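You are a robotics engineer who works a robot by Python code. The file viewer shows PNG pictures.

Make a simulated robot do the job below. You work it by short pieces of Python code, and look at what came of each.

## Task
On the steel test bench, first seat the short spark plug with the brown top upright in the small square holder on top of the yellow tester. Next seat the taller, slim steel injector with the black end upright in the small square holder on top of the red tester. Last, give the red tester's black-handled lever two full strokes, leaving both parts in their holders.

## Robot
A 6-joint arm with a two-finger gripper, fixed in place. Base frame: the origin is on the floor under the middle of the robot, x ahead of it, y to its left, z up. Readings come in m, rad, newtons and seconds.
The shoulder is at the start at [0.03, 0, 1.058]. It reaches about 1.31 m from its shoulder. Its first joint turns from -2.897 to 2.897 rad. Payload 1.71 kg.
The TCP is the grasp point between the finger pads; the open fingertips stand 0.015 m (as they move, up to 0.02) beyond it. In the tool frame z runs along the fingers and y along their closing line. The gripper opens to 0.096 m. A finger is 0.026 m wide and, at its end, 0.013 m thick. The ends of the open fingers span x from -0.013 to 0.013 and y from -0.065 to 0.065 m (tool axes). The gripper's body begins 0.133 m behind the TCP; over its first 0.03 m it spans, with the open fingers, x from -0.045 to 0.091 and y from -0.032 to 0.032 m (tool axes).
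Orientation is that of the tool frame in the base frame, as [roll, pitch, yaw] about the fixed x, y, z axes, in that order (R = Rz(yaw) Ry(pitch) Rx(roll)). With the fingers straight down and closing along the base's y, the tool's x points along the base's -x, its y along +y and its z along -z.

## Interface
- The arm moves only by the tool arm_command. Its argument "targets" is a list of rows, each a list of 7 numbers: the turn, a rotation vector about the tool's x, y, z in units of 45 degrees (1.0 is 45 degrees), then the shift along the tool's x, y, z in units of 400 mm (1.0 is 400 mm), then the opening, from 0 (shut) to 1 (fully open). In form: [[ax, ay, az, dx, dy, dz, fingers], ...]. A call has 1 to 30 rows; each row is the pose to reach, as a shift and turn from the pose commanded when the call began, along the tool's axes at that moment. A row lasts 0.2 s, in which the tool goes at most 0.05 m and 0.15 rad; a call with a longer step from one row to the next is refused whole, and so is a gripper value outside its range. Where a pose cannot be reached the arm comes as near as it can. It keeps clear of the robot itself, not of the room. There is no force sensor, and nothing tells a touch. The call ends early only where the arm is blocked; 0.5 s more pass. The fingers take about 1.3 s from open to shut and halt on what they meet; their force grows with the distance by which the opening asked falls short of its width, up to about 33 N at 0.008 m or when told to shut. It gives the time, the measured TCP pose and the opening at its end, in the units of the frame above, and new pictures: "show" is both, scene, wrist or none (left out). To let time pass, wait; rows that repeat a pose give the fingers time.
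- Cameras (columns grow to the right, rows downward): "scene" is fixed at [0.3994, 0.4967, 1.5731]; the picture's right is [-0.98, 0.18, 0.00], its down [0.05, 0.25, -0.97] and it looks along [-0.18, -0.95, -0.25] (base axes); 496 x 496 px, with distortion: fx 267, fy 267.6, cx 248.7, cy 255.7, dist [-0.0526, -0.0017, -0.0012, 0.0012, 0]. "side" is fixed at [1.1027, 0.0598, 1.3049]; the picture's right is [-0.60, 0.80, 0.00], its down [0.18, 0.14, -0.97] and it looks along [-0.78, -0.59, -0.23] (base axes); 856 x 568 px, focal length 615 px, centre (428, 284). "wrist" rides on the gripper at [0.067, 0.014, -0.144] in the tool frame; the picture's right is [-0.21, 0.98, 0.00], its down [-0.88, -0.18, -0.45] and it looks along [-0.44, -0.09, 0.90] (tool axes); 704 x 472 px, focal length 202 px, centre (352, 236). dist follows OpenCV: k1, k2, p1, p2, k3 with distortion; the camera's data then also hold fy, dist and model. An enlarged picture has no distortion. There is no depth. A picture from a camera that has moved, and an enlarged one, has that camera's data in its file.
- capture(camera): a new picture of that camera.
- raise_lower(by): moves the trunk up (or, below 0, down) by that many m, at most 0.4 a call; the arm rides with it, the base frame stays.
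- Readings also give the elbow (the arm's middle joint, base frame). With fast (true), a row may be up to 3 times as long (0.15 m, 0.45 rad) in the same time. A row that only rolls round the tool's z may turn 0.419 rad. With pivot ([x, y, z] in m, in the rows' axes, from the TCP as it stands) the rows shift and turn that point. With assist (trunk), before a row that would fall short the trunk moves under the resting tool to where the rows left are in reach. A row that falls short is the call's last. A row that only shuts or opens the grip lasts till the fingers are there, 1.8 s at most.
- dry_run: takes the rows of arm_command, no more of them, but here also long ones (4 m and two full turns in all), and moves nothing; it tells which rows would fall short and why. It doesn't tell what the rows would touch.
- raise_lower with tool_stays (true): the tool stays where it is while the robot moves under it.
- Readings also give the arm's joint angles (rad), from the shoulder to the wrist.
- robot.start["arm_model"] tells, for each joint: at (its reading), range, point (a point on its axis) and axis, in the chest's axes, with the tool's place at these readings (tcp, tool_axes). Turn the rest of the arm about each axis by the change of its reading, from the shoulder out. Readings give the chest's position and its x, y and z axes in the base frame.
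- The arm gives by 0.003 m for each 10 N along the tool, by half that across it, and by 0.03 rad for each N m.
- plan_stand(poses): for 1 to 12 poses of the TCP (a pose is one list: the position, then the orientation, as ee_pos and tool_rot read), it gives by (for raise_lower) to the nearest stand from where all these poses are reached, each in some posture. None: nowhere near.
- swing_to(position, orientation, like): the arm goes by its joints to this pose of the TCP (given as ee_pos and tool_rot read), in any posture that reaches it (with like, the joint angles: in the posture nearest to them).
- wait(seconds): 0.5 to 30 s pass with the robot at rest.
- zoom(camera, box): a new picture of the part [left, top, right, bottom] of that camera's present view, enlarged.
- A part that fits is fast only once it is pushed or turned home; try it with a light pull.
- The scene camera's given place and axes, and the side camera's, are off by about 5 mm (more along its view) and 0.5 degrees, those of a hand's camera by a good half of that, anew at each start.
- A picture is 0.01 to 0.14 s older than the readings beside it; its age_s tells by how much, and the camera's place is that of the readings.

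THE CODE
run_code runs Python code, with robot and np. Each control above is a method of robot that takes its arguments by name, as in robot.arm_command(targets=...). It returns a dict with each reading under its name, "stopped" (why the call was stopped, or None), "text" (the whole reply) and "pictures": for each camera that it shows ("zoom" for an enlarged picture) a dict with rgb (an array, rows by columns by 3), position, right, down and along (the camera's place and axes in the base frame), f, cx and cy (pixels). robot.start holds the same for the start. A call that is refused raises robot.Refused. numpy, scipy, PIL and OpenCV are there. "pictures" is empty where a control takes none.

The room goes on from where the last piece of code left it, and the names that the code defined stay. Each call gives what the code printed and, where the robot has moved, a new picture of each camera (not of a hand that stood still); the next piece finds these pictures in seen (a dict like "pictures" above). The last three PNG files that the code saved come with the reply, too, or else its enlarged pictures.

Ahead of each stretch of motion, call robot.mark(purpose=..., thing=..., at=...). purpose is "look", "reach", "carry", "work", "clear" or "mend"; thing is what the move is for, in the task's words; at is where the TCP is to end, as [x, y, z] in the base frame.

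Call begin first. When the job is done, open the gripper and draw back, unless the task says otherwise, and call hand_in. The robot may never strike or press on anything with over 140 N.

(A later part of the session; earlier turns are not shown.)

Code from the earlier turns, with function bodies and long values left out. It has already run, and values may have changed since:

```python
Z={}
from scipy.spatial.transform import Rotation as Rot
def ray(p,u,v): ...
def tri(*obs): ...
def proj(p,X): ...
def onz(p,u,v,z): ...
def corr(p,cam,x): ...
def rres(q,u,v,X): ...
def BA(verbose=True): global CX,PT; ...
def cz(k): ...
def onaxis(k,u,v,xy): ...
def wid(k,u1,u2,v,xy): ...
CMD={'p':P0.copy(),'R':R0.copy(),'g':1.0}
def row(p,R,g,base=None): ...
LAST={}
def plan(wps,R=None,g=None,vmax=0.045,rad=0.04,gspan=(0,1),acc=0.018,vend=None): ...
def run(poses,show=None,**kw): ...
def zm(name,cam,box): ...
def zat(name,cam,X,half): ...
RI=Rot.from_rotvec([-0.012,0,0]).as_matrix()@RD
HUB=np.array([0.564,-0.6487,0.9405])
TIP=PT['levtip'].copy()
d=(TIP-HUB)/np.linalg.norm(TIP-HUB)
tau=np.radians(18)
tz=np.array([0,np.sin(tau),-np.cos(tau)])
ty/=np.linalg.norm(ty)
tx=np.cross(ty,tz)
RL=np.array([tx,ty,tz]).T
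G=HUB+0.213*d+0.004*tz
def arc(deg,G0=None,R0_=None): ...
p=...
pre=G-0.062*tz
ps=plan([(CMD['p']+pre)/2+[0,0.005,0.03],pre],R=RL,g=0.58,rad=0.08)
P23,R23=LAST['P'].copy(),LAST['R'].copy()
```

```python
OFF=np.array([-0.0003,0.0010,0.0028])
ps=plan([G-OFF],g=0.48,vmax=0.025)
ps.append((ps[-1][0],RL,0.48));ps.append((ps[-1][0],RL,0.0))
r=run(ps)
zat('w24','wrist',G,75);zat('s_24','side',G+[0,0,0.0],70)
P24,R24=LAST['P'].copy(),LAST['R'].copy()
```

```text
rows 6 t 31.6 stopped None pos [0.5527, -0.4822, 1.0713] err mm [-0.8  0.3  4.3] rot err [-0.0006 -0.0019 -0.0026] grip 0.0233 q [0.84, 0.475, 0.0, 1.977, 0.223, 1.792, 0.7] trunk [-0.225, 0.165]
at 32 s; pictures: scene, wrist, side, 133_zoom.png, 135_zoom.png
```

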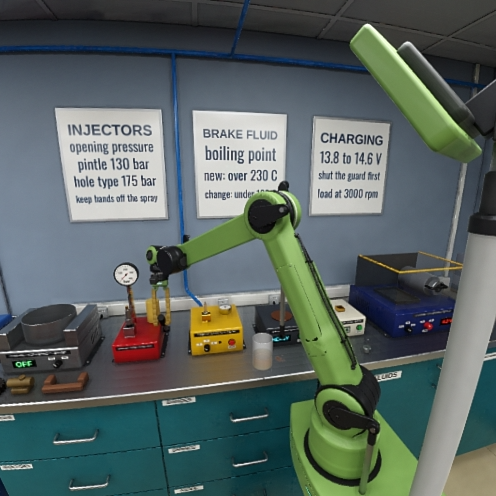

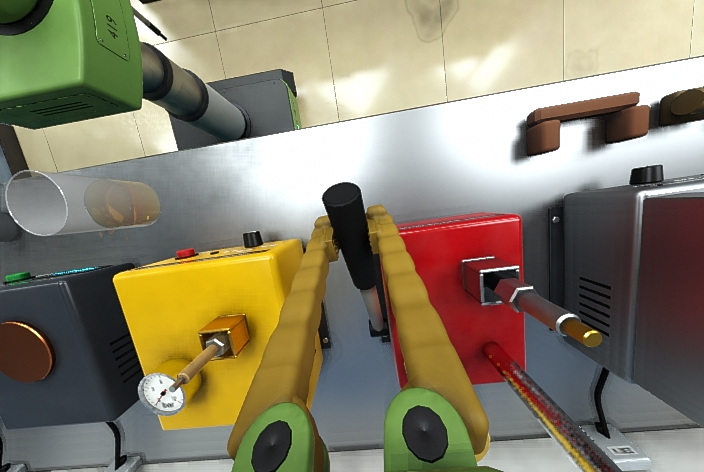

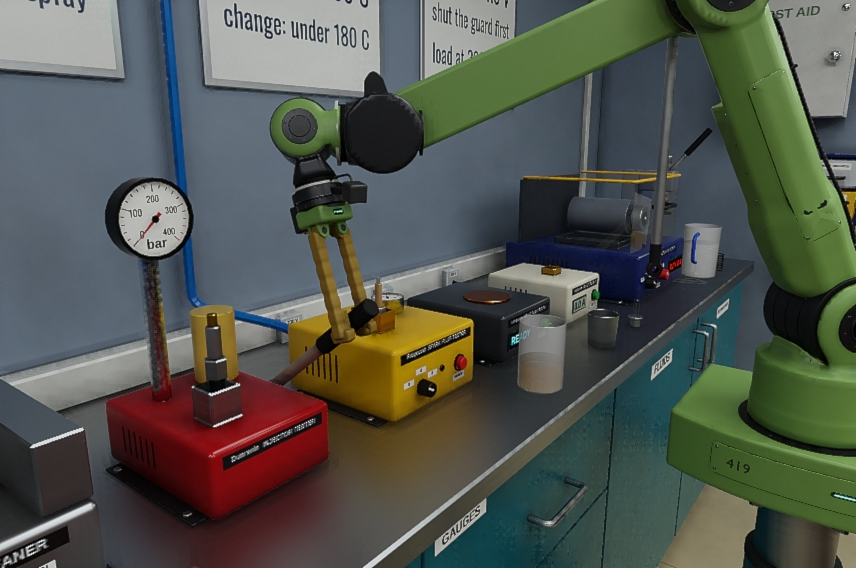

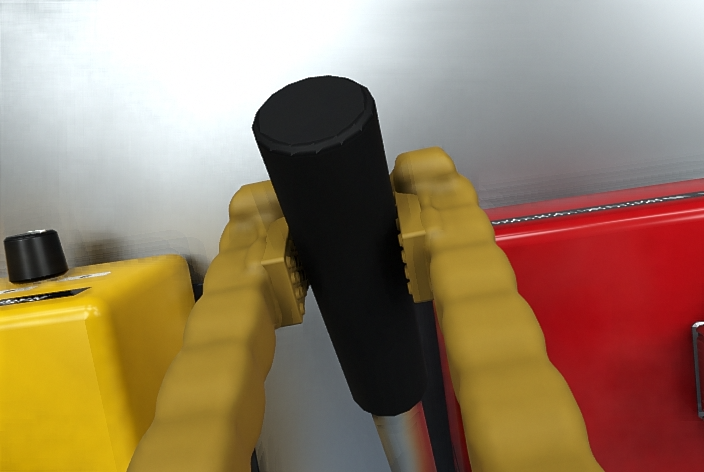

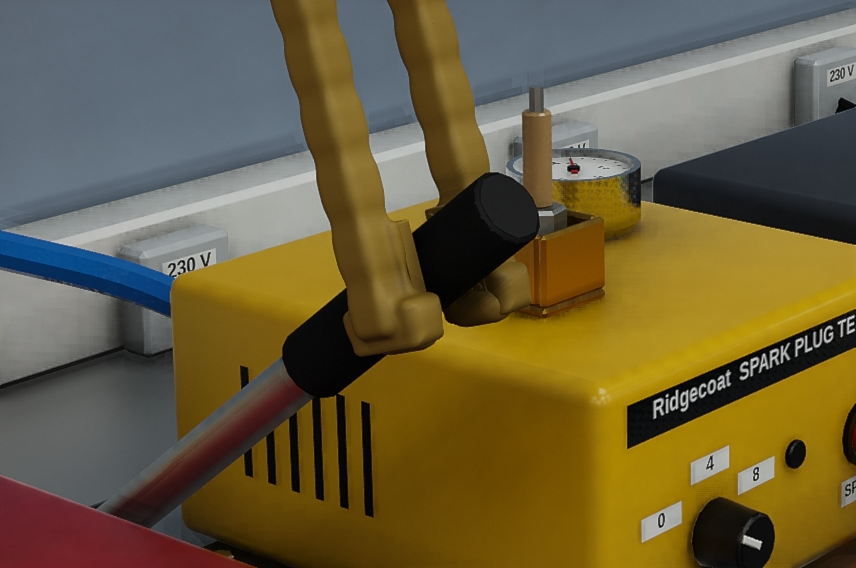

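```python
OFF=P24-CMD['p']
def ap(a,g=0.0):
    p,R=arc(a,P24);return (p-OFF,R,g)
def ang(P): 
    v=P-HUB;v0=P24-HUB;return np.degrees(np.arctan2(v0[2],v0[1])-np.arctan2(v[2],v[1]))
def rep(a):
    v=LAST['P']-HUB
    print('cmd',a,'tcp angle',round(ang(LAST['P']),2),'lag mm',round(np.radians(a-ang(LAST['P']))*213,1),'radius',round(np.hypot(v[1],v[2]),4),'x',LAST['P'][0])
    return np.radians(a-ang(LAST['P']))*213
robot.mark(purpose='work',thing="red tester's black-handled lever, first stroke",at=[float(x) for x in arc(35,P24)[0].round(3)])
r=run([ap(a) for a in(2.5,7,12,16.5,20,22)]);rep(22)
zat('w25','wrist',LAST['P'],75);zat('s_25','side',LAST['P'],70);zm('s_g25','side',[80,165,260,285])
for k in('s_25',): print([(a,proj(cz(k),arc(a,TIP)[0]).round(1)) for a in(18,20,22)])
```

```text
rows 6 t 33.2 stopped None pos [0.5511, -0.4466, 1.0003] err mm [-2.4 -1.   5.2] rot err [-0.0002 -0.0012 -0.0032] grip 0.0233 q [0.705, 0.374, 0.0, 2.176, -0.044, 1.515, 0.817] trunk [-0.225, 0.165]
cmd 22 tcp angle 21.67 lag mm 1.2 radius 0.2108 x 0.5511
[(18, array([520.2, 219. ])), (20, array([528., 247.])), (22, array([535.2, 275. ]))]
at 33 s; pictures: scene, wrist, side, 139_zoom.png, 141_zoom.png, 142_zoom.png
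```

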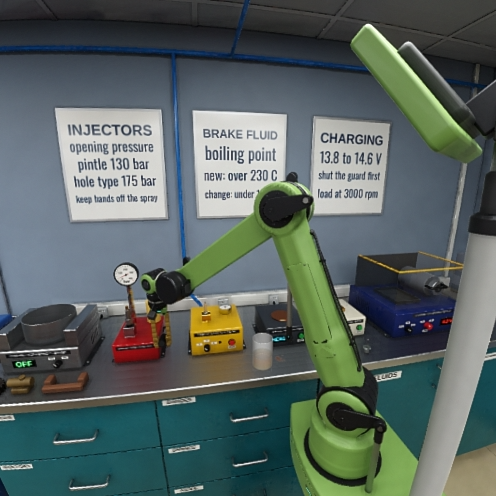

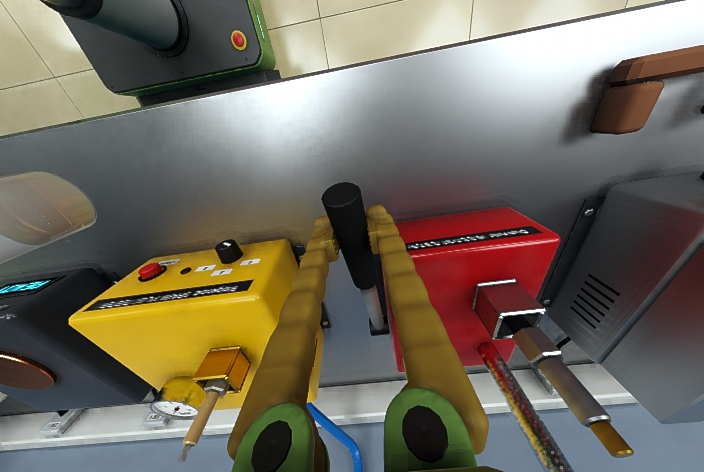

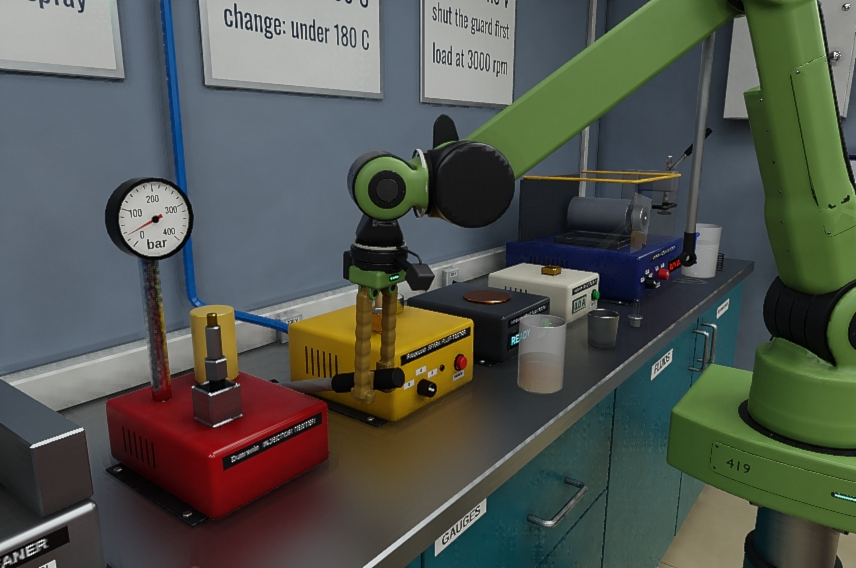

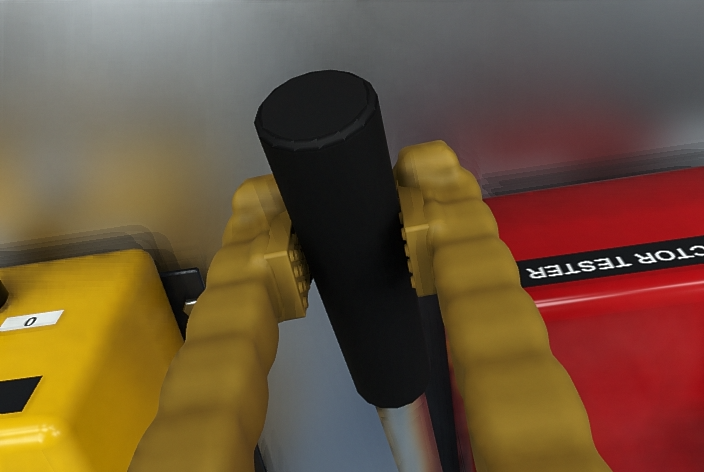

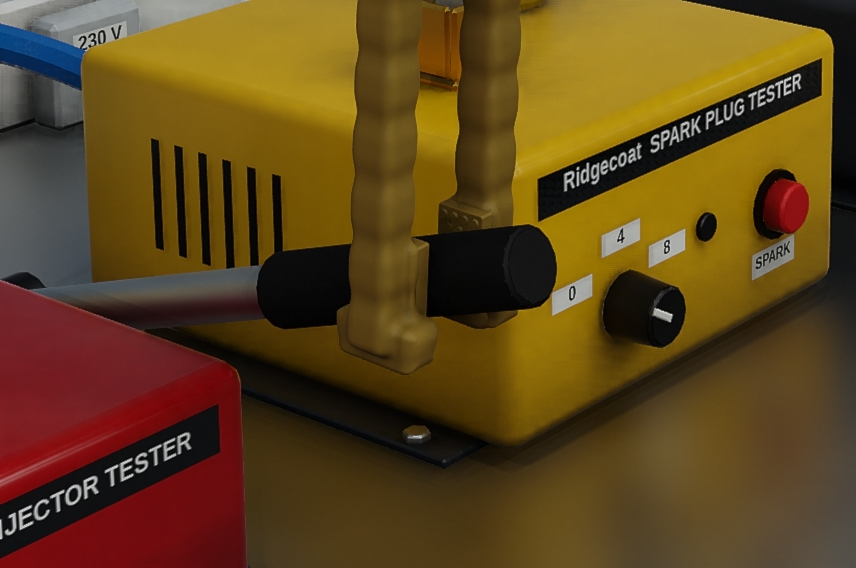

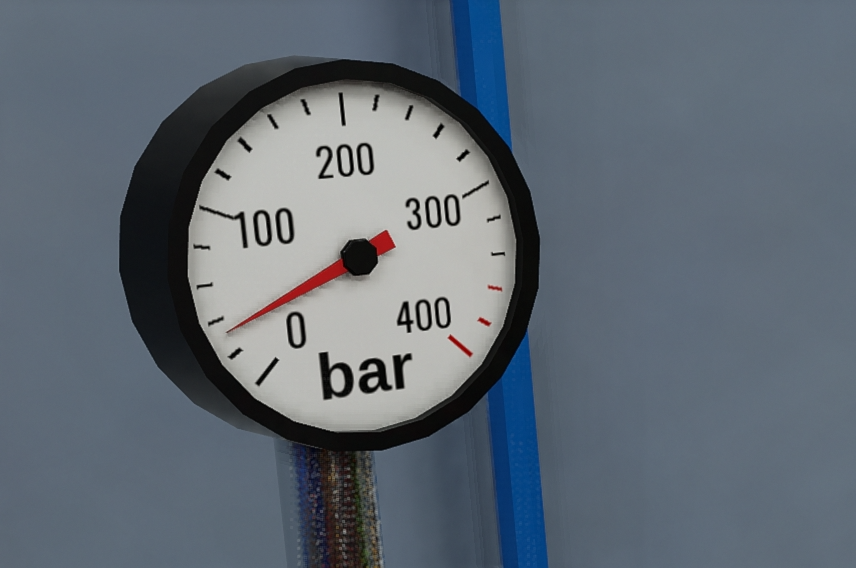

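```python
A=22
for a in(26,30,33.5,37,40.5,43.5):
    r=run([ap((A+a)/2+0.5),ap(a)]);A=a
    lag=rep(a)
    if lag>4.5 or r['stopped']: break
zat('w26','wrist',LAST['P'],75);zat('s_26','side',LAST['P'],70);zm('s_g26','side',[80,165,260,285])
for k in('s_26',): print([(a,proj(cz(k),arc(a,TIP)[0]).round(1)) for a in(A-4,A-2,A)])
```

```text
rows 2 t 34.0 stopped None pos [0.553, -0.4419, 0.9858] err mm [-0.5  0.1  5.1] rot err [-0.0065 -0.0014 -0.0036] grip 0.0233 q [0.679, 0.37, 0.0, 2.225, -0.105, 1.468, 0.85] trunk [-0.225, 0.165]
cmd 26 tcp angle 25.8 lag mm 0.8 radius 0.2117 x 0.553
rows 2 t 34.6 stopped None pos [0.5521, -0.4387, 0.9709] err mm [-1.4  0.7  4.7] rot err [-0.0059 -0.0003 -0.0054] grip 0.0233 q [0.654, 0.372, 0.0, 2.271, -0.162, 1.429, 0.88] trunk [-0.225, 0.165]
cmd 30 tcp angle 29.92 lag mm 0.3 radius 0.2122 x 0.5521
rows 2 t 35.4 stopped None pos [0.5516, -0.4377, 0.9594] err mm [-1.9  0.3  6.1] rot err [-0.0038 -0.0016 -0.0058] grip 0.0233 q [0.634, 0.38, 0.0, 2.314, -0.215, 1.396, 0.909] trunk [-0.225, 0.165]
cmd 33.5 tcp angle 33.03 lag mm 1.7 radius 0.2118 x 0.5516
rows 2 t 36.1 stopped None pos [0.5529, -0.4371, 0.9463] err mm [-0.6  0.2  5.9] rot err [-0.0048 -0.0013 -0.0049] grip 0.0233 q [0.613, 0.391, 0.0, 2.358, -0.269, 1.368, 0.939] trunk [-0.225, 0.165]
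cmd 37 tcp angle 36.58 lag mm 1.6 radius 0.2117 x 0.5529
rows 2 t 37.0 stopped None pos [0.5527, -0.436, 0.932] err mm [-0.8  1.4  4.5] rot err [-0.0058 -0.0021 -0.0039] grip 0.0233 q [0.593, 0.41, 0.0, 2.407, -0.328, 1.34, 0.97] trunk [-0.225, 0.165]
cmd 40.5 tcp angle 40.44 lag mm 0.2 radius 0.2129 x 0.5527
rows 2 t 37.8 stopped None pos [0.5522, -0.4365, 0.9297] err mm [-1.3  1.7 13.3] rot err [ 0.0005 -0.003  -0.0026] grip 0.0233 q [0.578, 0.417, 0.0, 2.435, -0.374, 1.319, 0.993] trunk [-0.225, 0.165]
cmd 43.5 tcp angle 41.07 lag mm 9.0 radius 0.2125 x 0.5522
[(39.5, array([536.2, 304.3])), (41.5, array([535.7, 330.2])), (43.5, array([534.5, 355.6]))]
at 38 s; pictures: scene, wrist, side, 151_zoom.png, 153_zoom.png, 154_zoom.png
```

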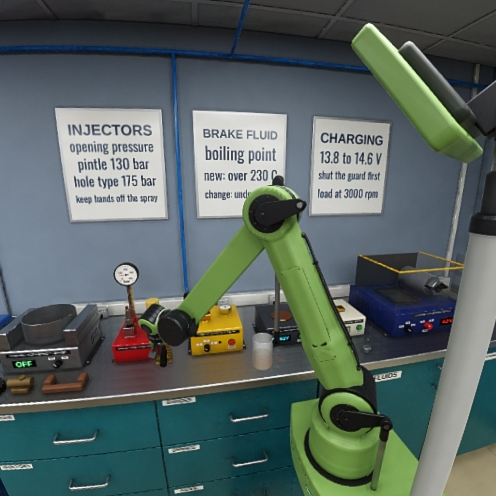

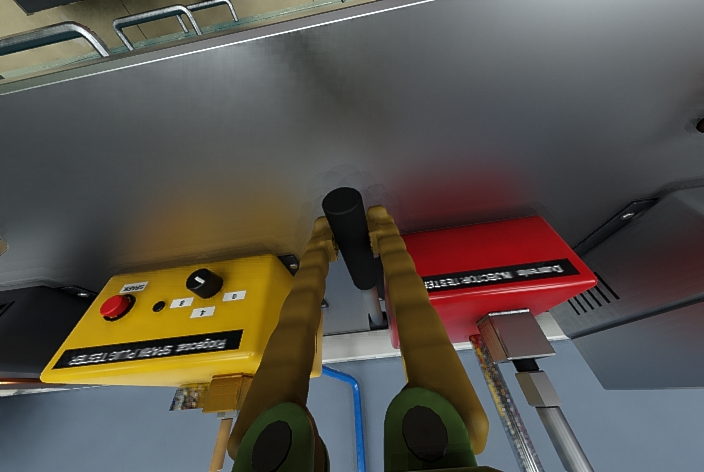

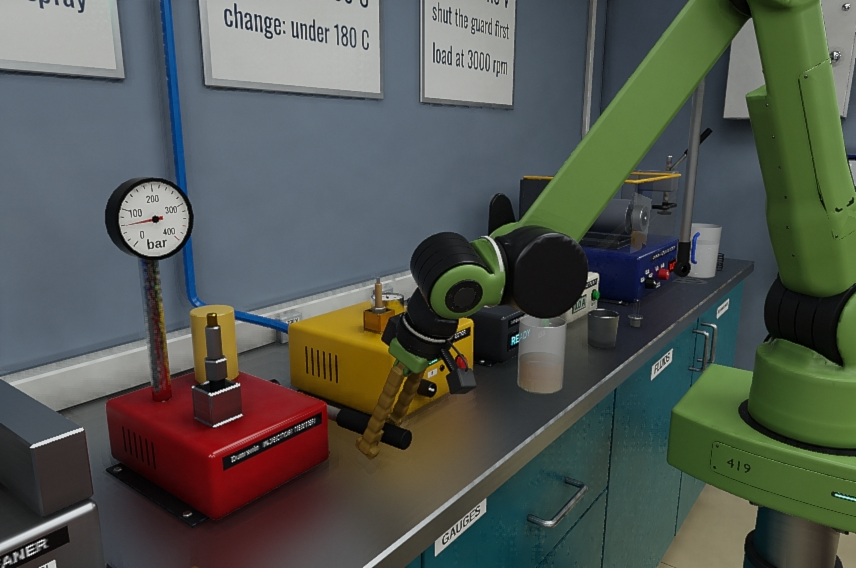

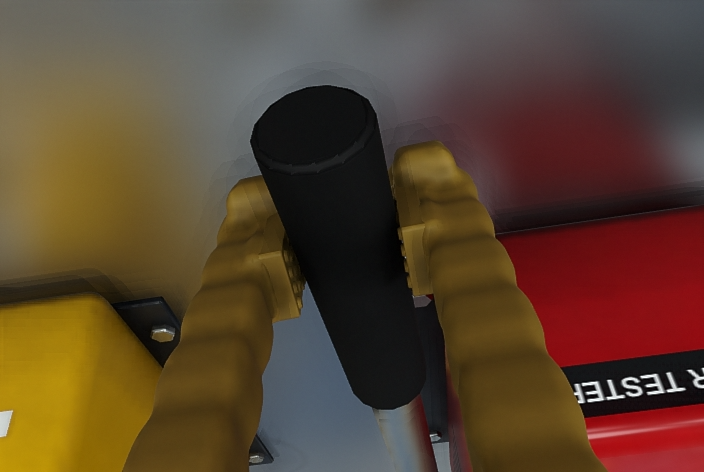

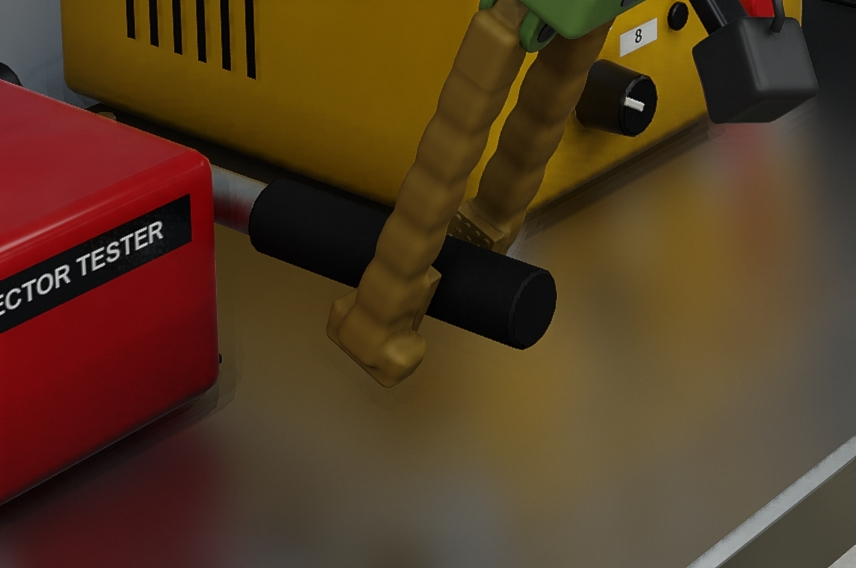

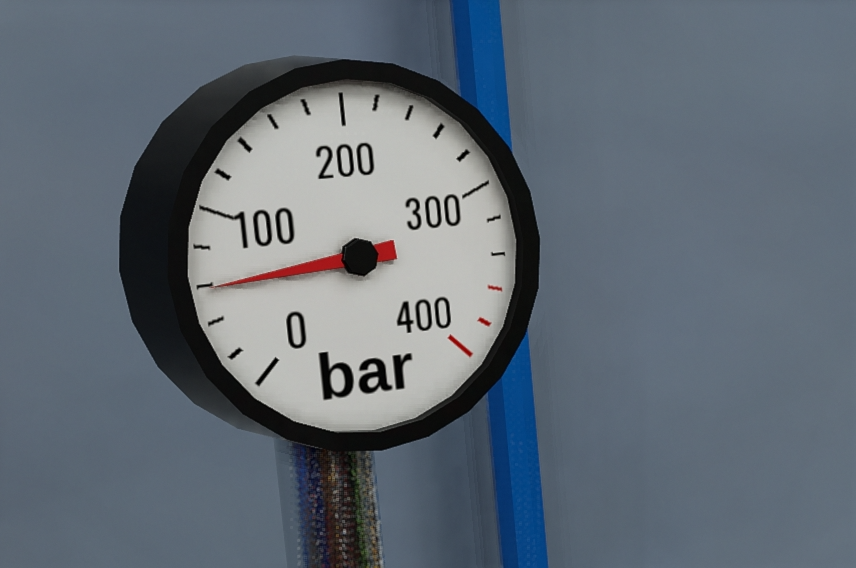

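```python
robot.mark(purpose='work',thing="red tester's black-handled lever, back up",at=[float(x) for x in P24.round(3)])
r=run([ap(a) for a in(40,34,27,20,13,7,2.5,0.2)]);rep(0.2)
zat('w27','wrist',LAST['P'],75);zat('s_27','side',G,70);zm('s_g27','side',[80,165,260,285])
print([(a,proj(cz('s_27'),arc(a,TIP)[0]).round(1)) for a in(0,1,2)], proj(cz('s_24'),TIP))
```

```text
rows 8 t 39.7 stopped None pos [0.5523, -0.4792, 1.0678] err mm [-1.2  2.8  1.4] rot err [-0.0101 -0.0017  0.0007] grip 0.0233 q [0.836, 0.468, 0.0, 1.984, 0.22, 1.782, 0.702] trunk [-0.225, 0.165]
cmd 0.2 tcp angle 1.24 lag mm -3.9 radius 0.212 x 0.5523
[(0, array([508.5, 206.3])), (1, array([515.4, 218.7])), (2, array([522.1, 231.3]))] [508.5050701  206.32723864]
at 40 s; pictures: scene, wrist, side, 158_zoom.png, 160_zoom.png, 161_zoom.png
```

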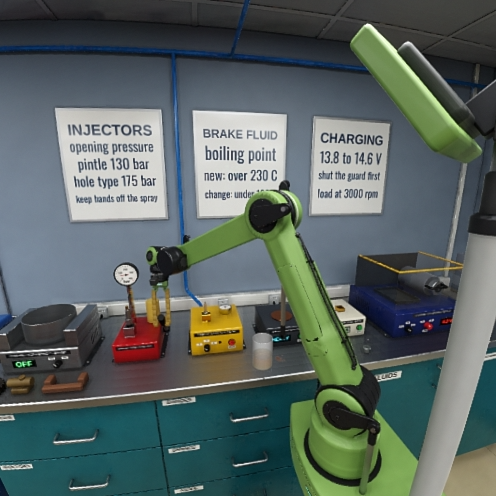

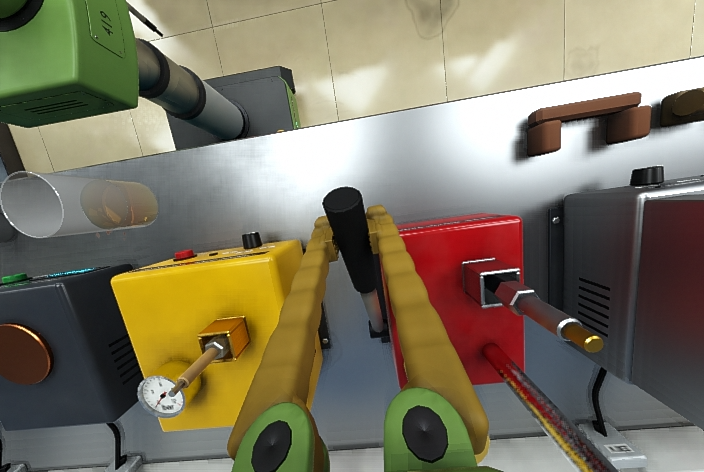

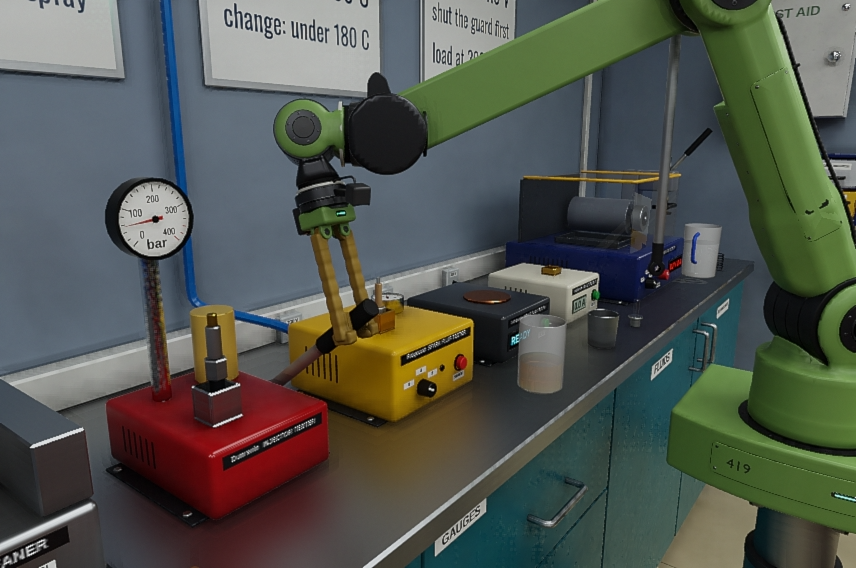

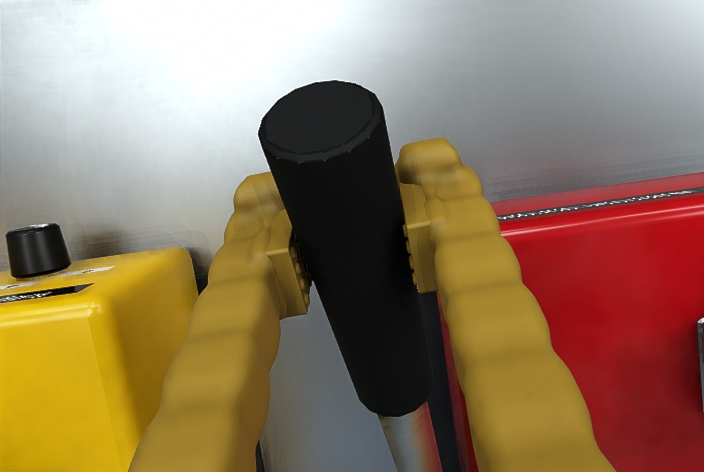

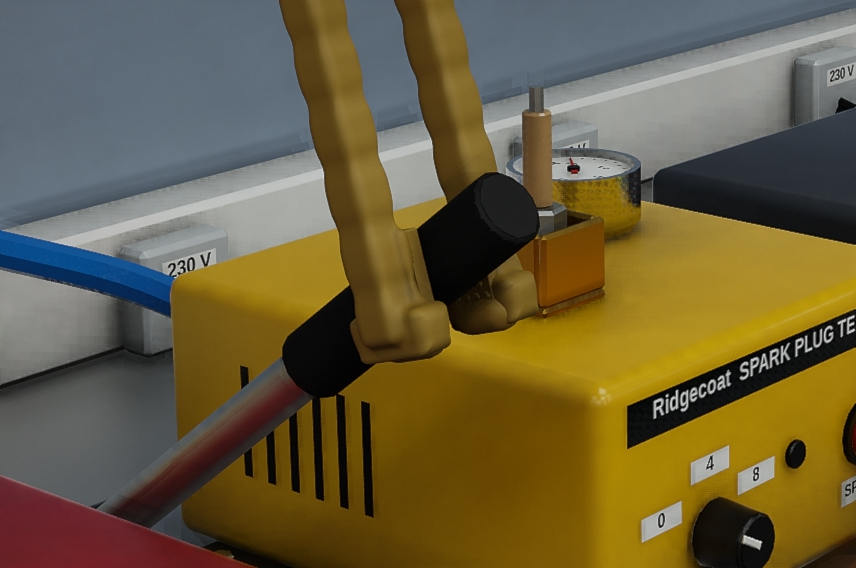

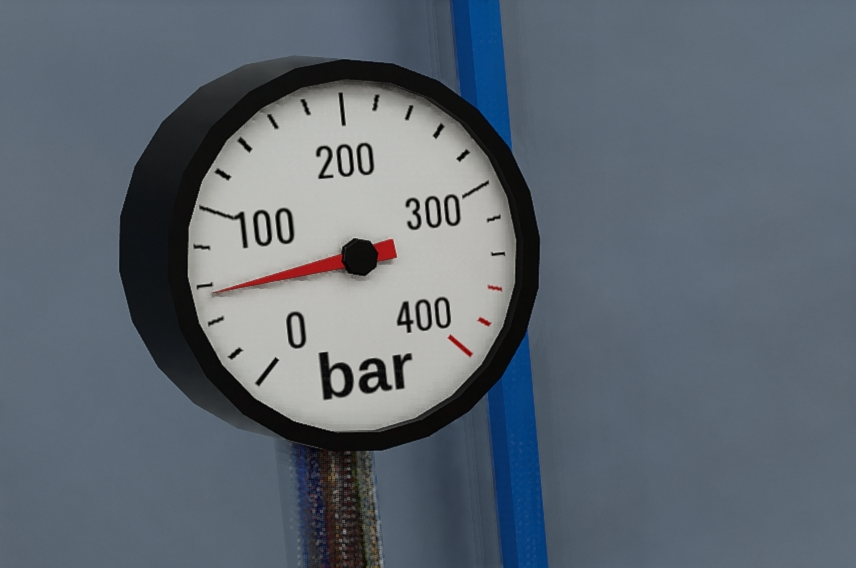

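```python
robot.mark(purpose='work',thing="red tester's black-handled lever, second stroke",at=[float(x) for x in arc(41,P24)[0].round(3)])
r=run([ap(a) for a in(3.5,9.5,16.5,23.5,30,35.5,39.5,42.6)]);rep(42.6)
zat('w28','wrist',LAST['P'],75)
p=Z['s_26'];f=p['f']/615;l=428-p['cx']/f;t=284-p['cy']/f
zm('s_28','side',[round(l),round(t),round(l+856/f),round(t+568/f)]);zm('s_g28','side',[80,165,260,285])
print([(k,proj(cz(k),arc(40,TIP)[0]).round(1)) for k in('s_26','s_28')])
```

```text
rows 8 t 41.6 stopped None pos [0.552, -0.4361, 0.9294] err mm [-1.5  1.8  9.6] rot err [-0.0021 -0.004  -0.0028] grip 0.0233 q [0.581, 0.417, 0.0, 2.429, -0.361, 1.326, 0.988] trunk [-0.225, 0.165]
cmd 42.6 tcp angle 41.14 lag mm 5.4 radius 0.2129 x 0.552
[('s_26', array([536.1, 310.8])), ('s_28', array([536.1, 310.8]))]
at 42 s; pictures: scene, wrist, side, 165_zoom.png, 166_zoom.png, 167_zoom.png
```

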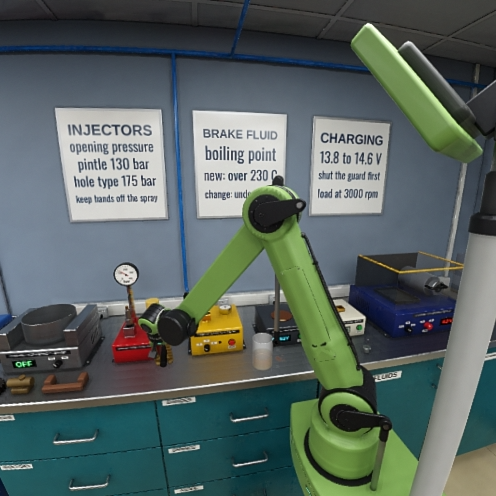

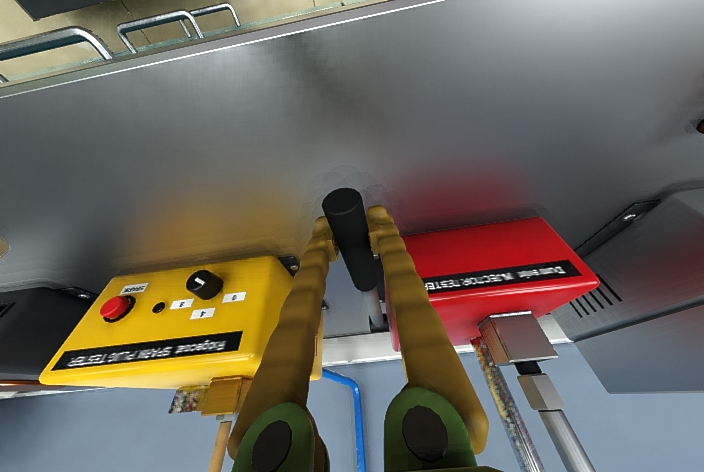

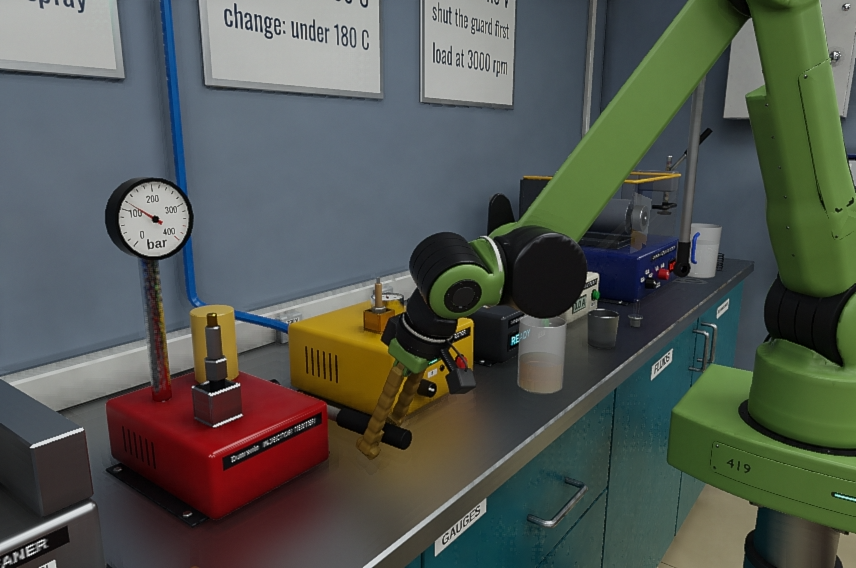

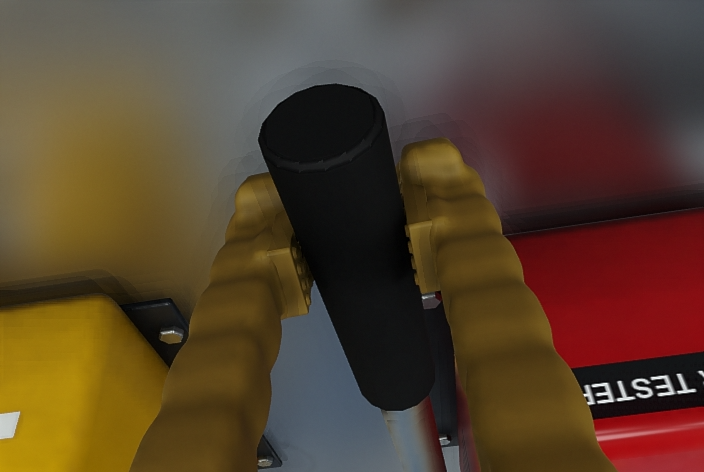

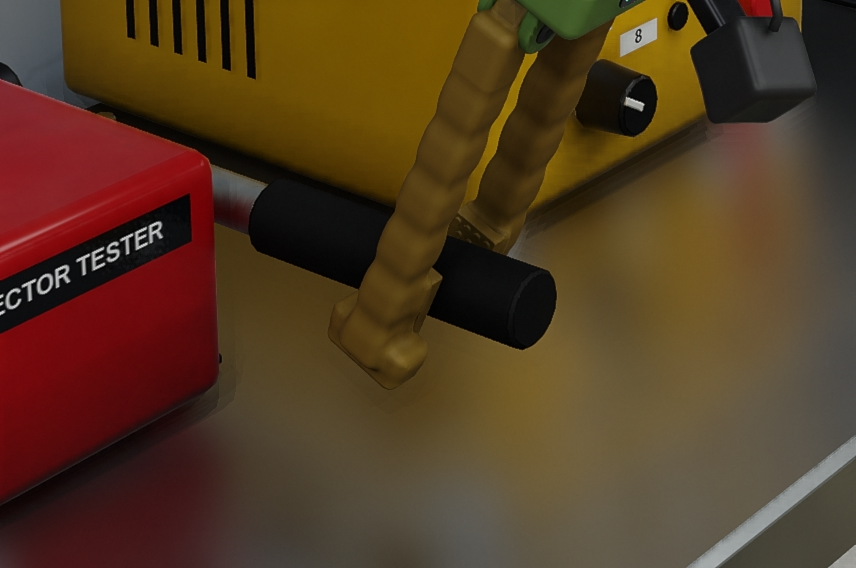

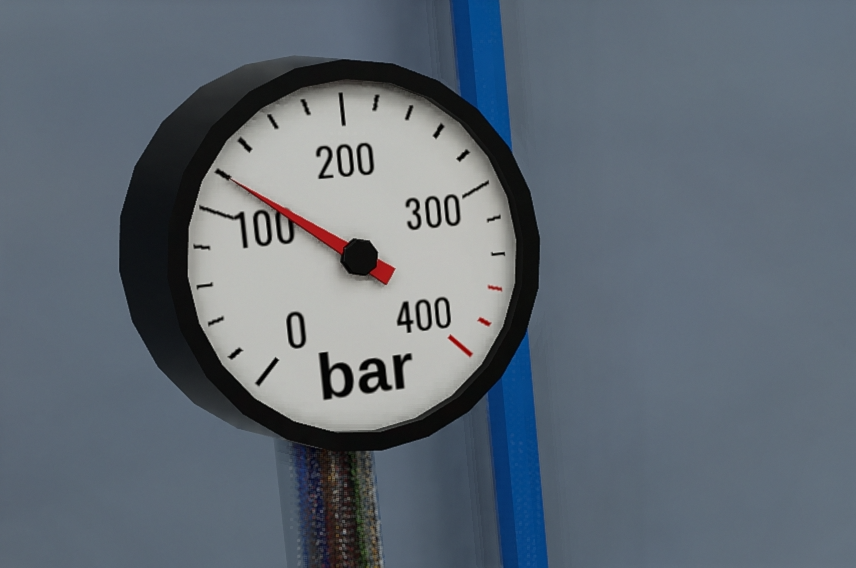

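```python
robot.mark(purpose='work',thing="red tester's black-handled lever, back up",at=[float(x) for x in P24.round(3)])
r=run([ap(a) for a in(39.5,34,27,20,13,7,3,0.9)]);rep(0.9)
if not r['stopped']:
    p=CMD['p'].copy();Rn=CMD['R'];zb=-Rn[:,2]
    end=p+zb*0.07+[0,0.015,0.08]
    robot.mark(purpose='clear',thing="red tester's black-handled lever",at=[float(x) for x in end.round(3)])
    CMD_g=CMD['g']
    first=[(p,Rn,0.55)]
    CMD['g']=0.55;rest=plan([p+zb*0.07,end],g=1.0,rad=0.04,gspan=(0.1,1));CMD['g']=CMD_g
    r=run(first+rest)
zat('s_29','side',[0.381,-0.590,1.055],48);zat('s_30','side',[0.701,-0.5685,1.055],80);zm('c_30','scene',[100,255,255,385])
```

```text
rows 8 t 43.6 stopped None pos [0.5521, -0.4769, 1.0665] err mm [-1.4  3.6  2.2] rot err [ 0.0002 -0.0037 -0.0008] grip 0.0233 q [0.833, 0.466, 0.0, 1.99, 0.216, 1.778, 0.703] trunk [-0.225, 0.165]
cmd 0.9 tcp angle 1.9 lag mm -3.7 radius 0.2131 x 0.5521
rows 7 t 46.2 stopped None pos [0.5528, -0.4857, 1.2141] err mm [-0.7  0.4  2.9] rot err [-0.0028 -0.0029 -0.0005] grip 0.0954 q [0.841, 0.394, 0.0, 1.689, 0.211, 1.778, 0.695] trunk [-0.225, 0.165]
at 46 s; pictures: scene, wrist, side, 172_zoom.png, 174_zoom.png, 175_zoom.png
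```

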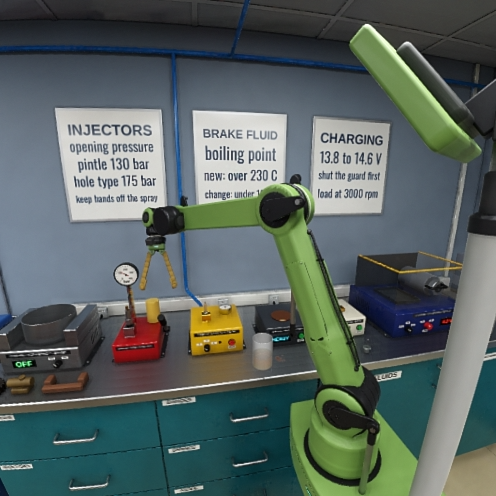

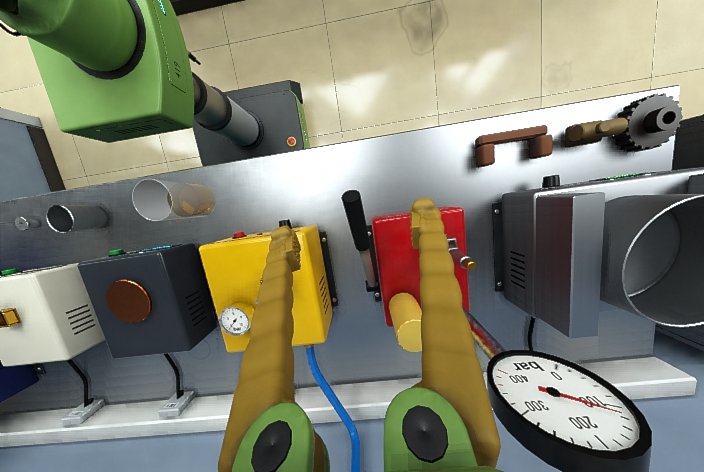

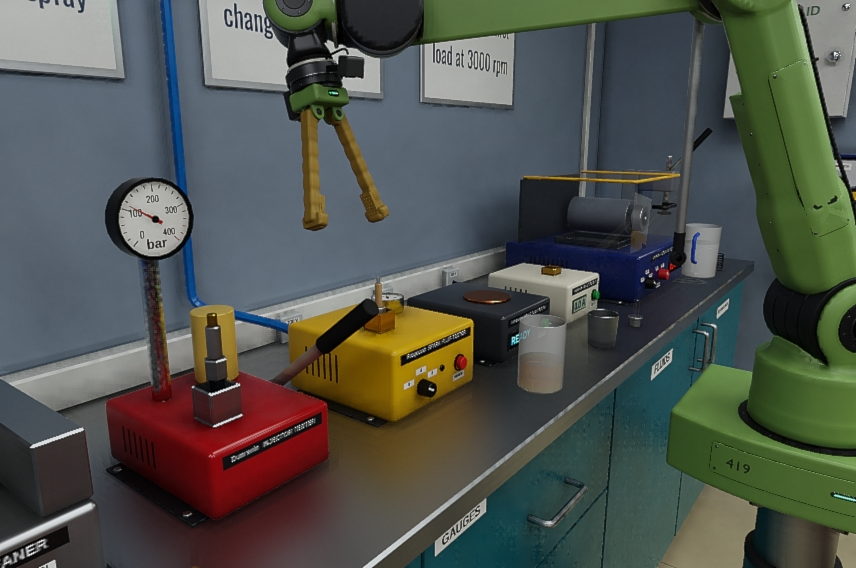

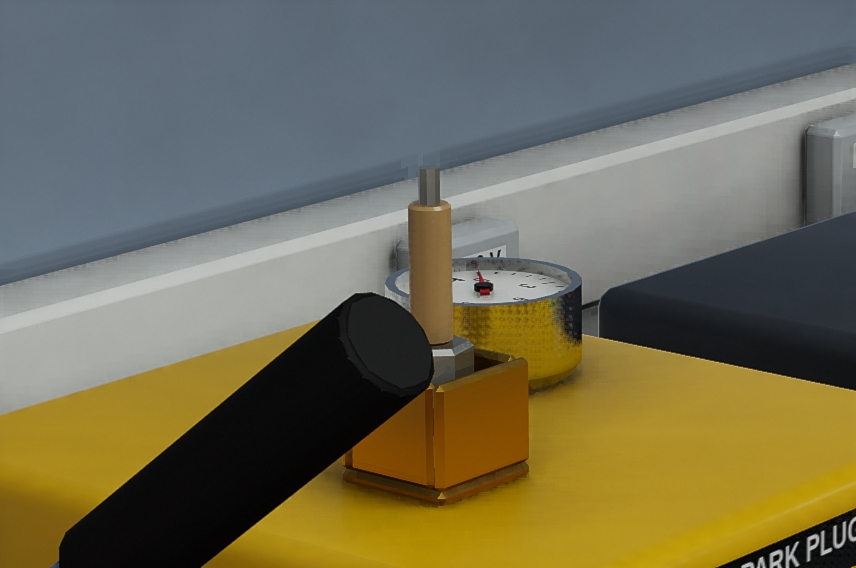

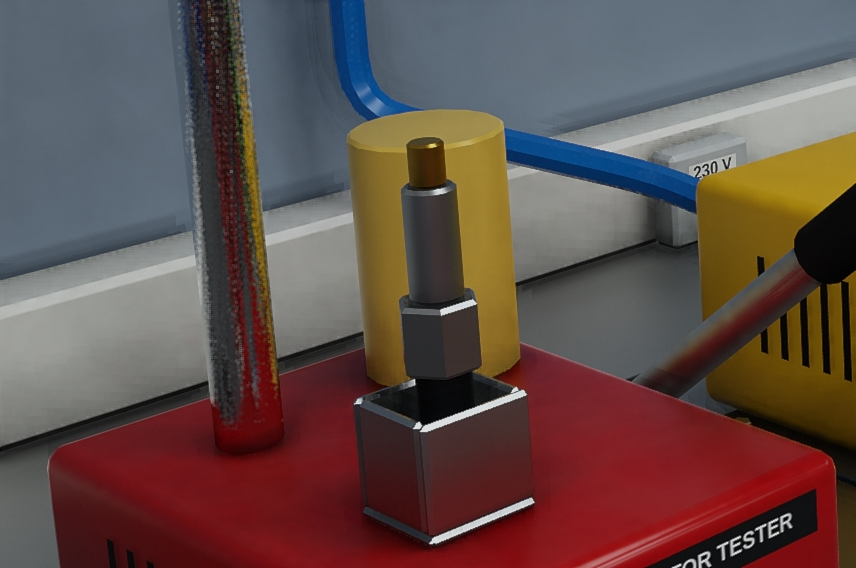

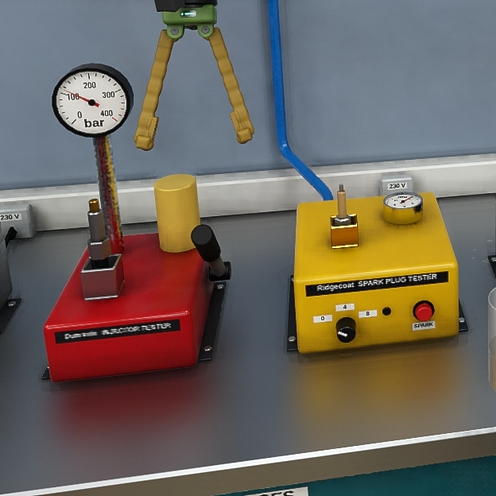

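Request:
hand_in()

```text
Handed in.
```

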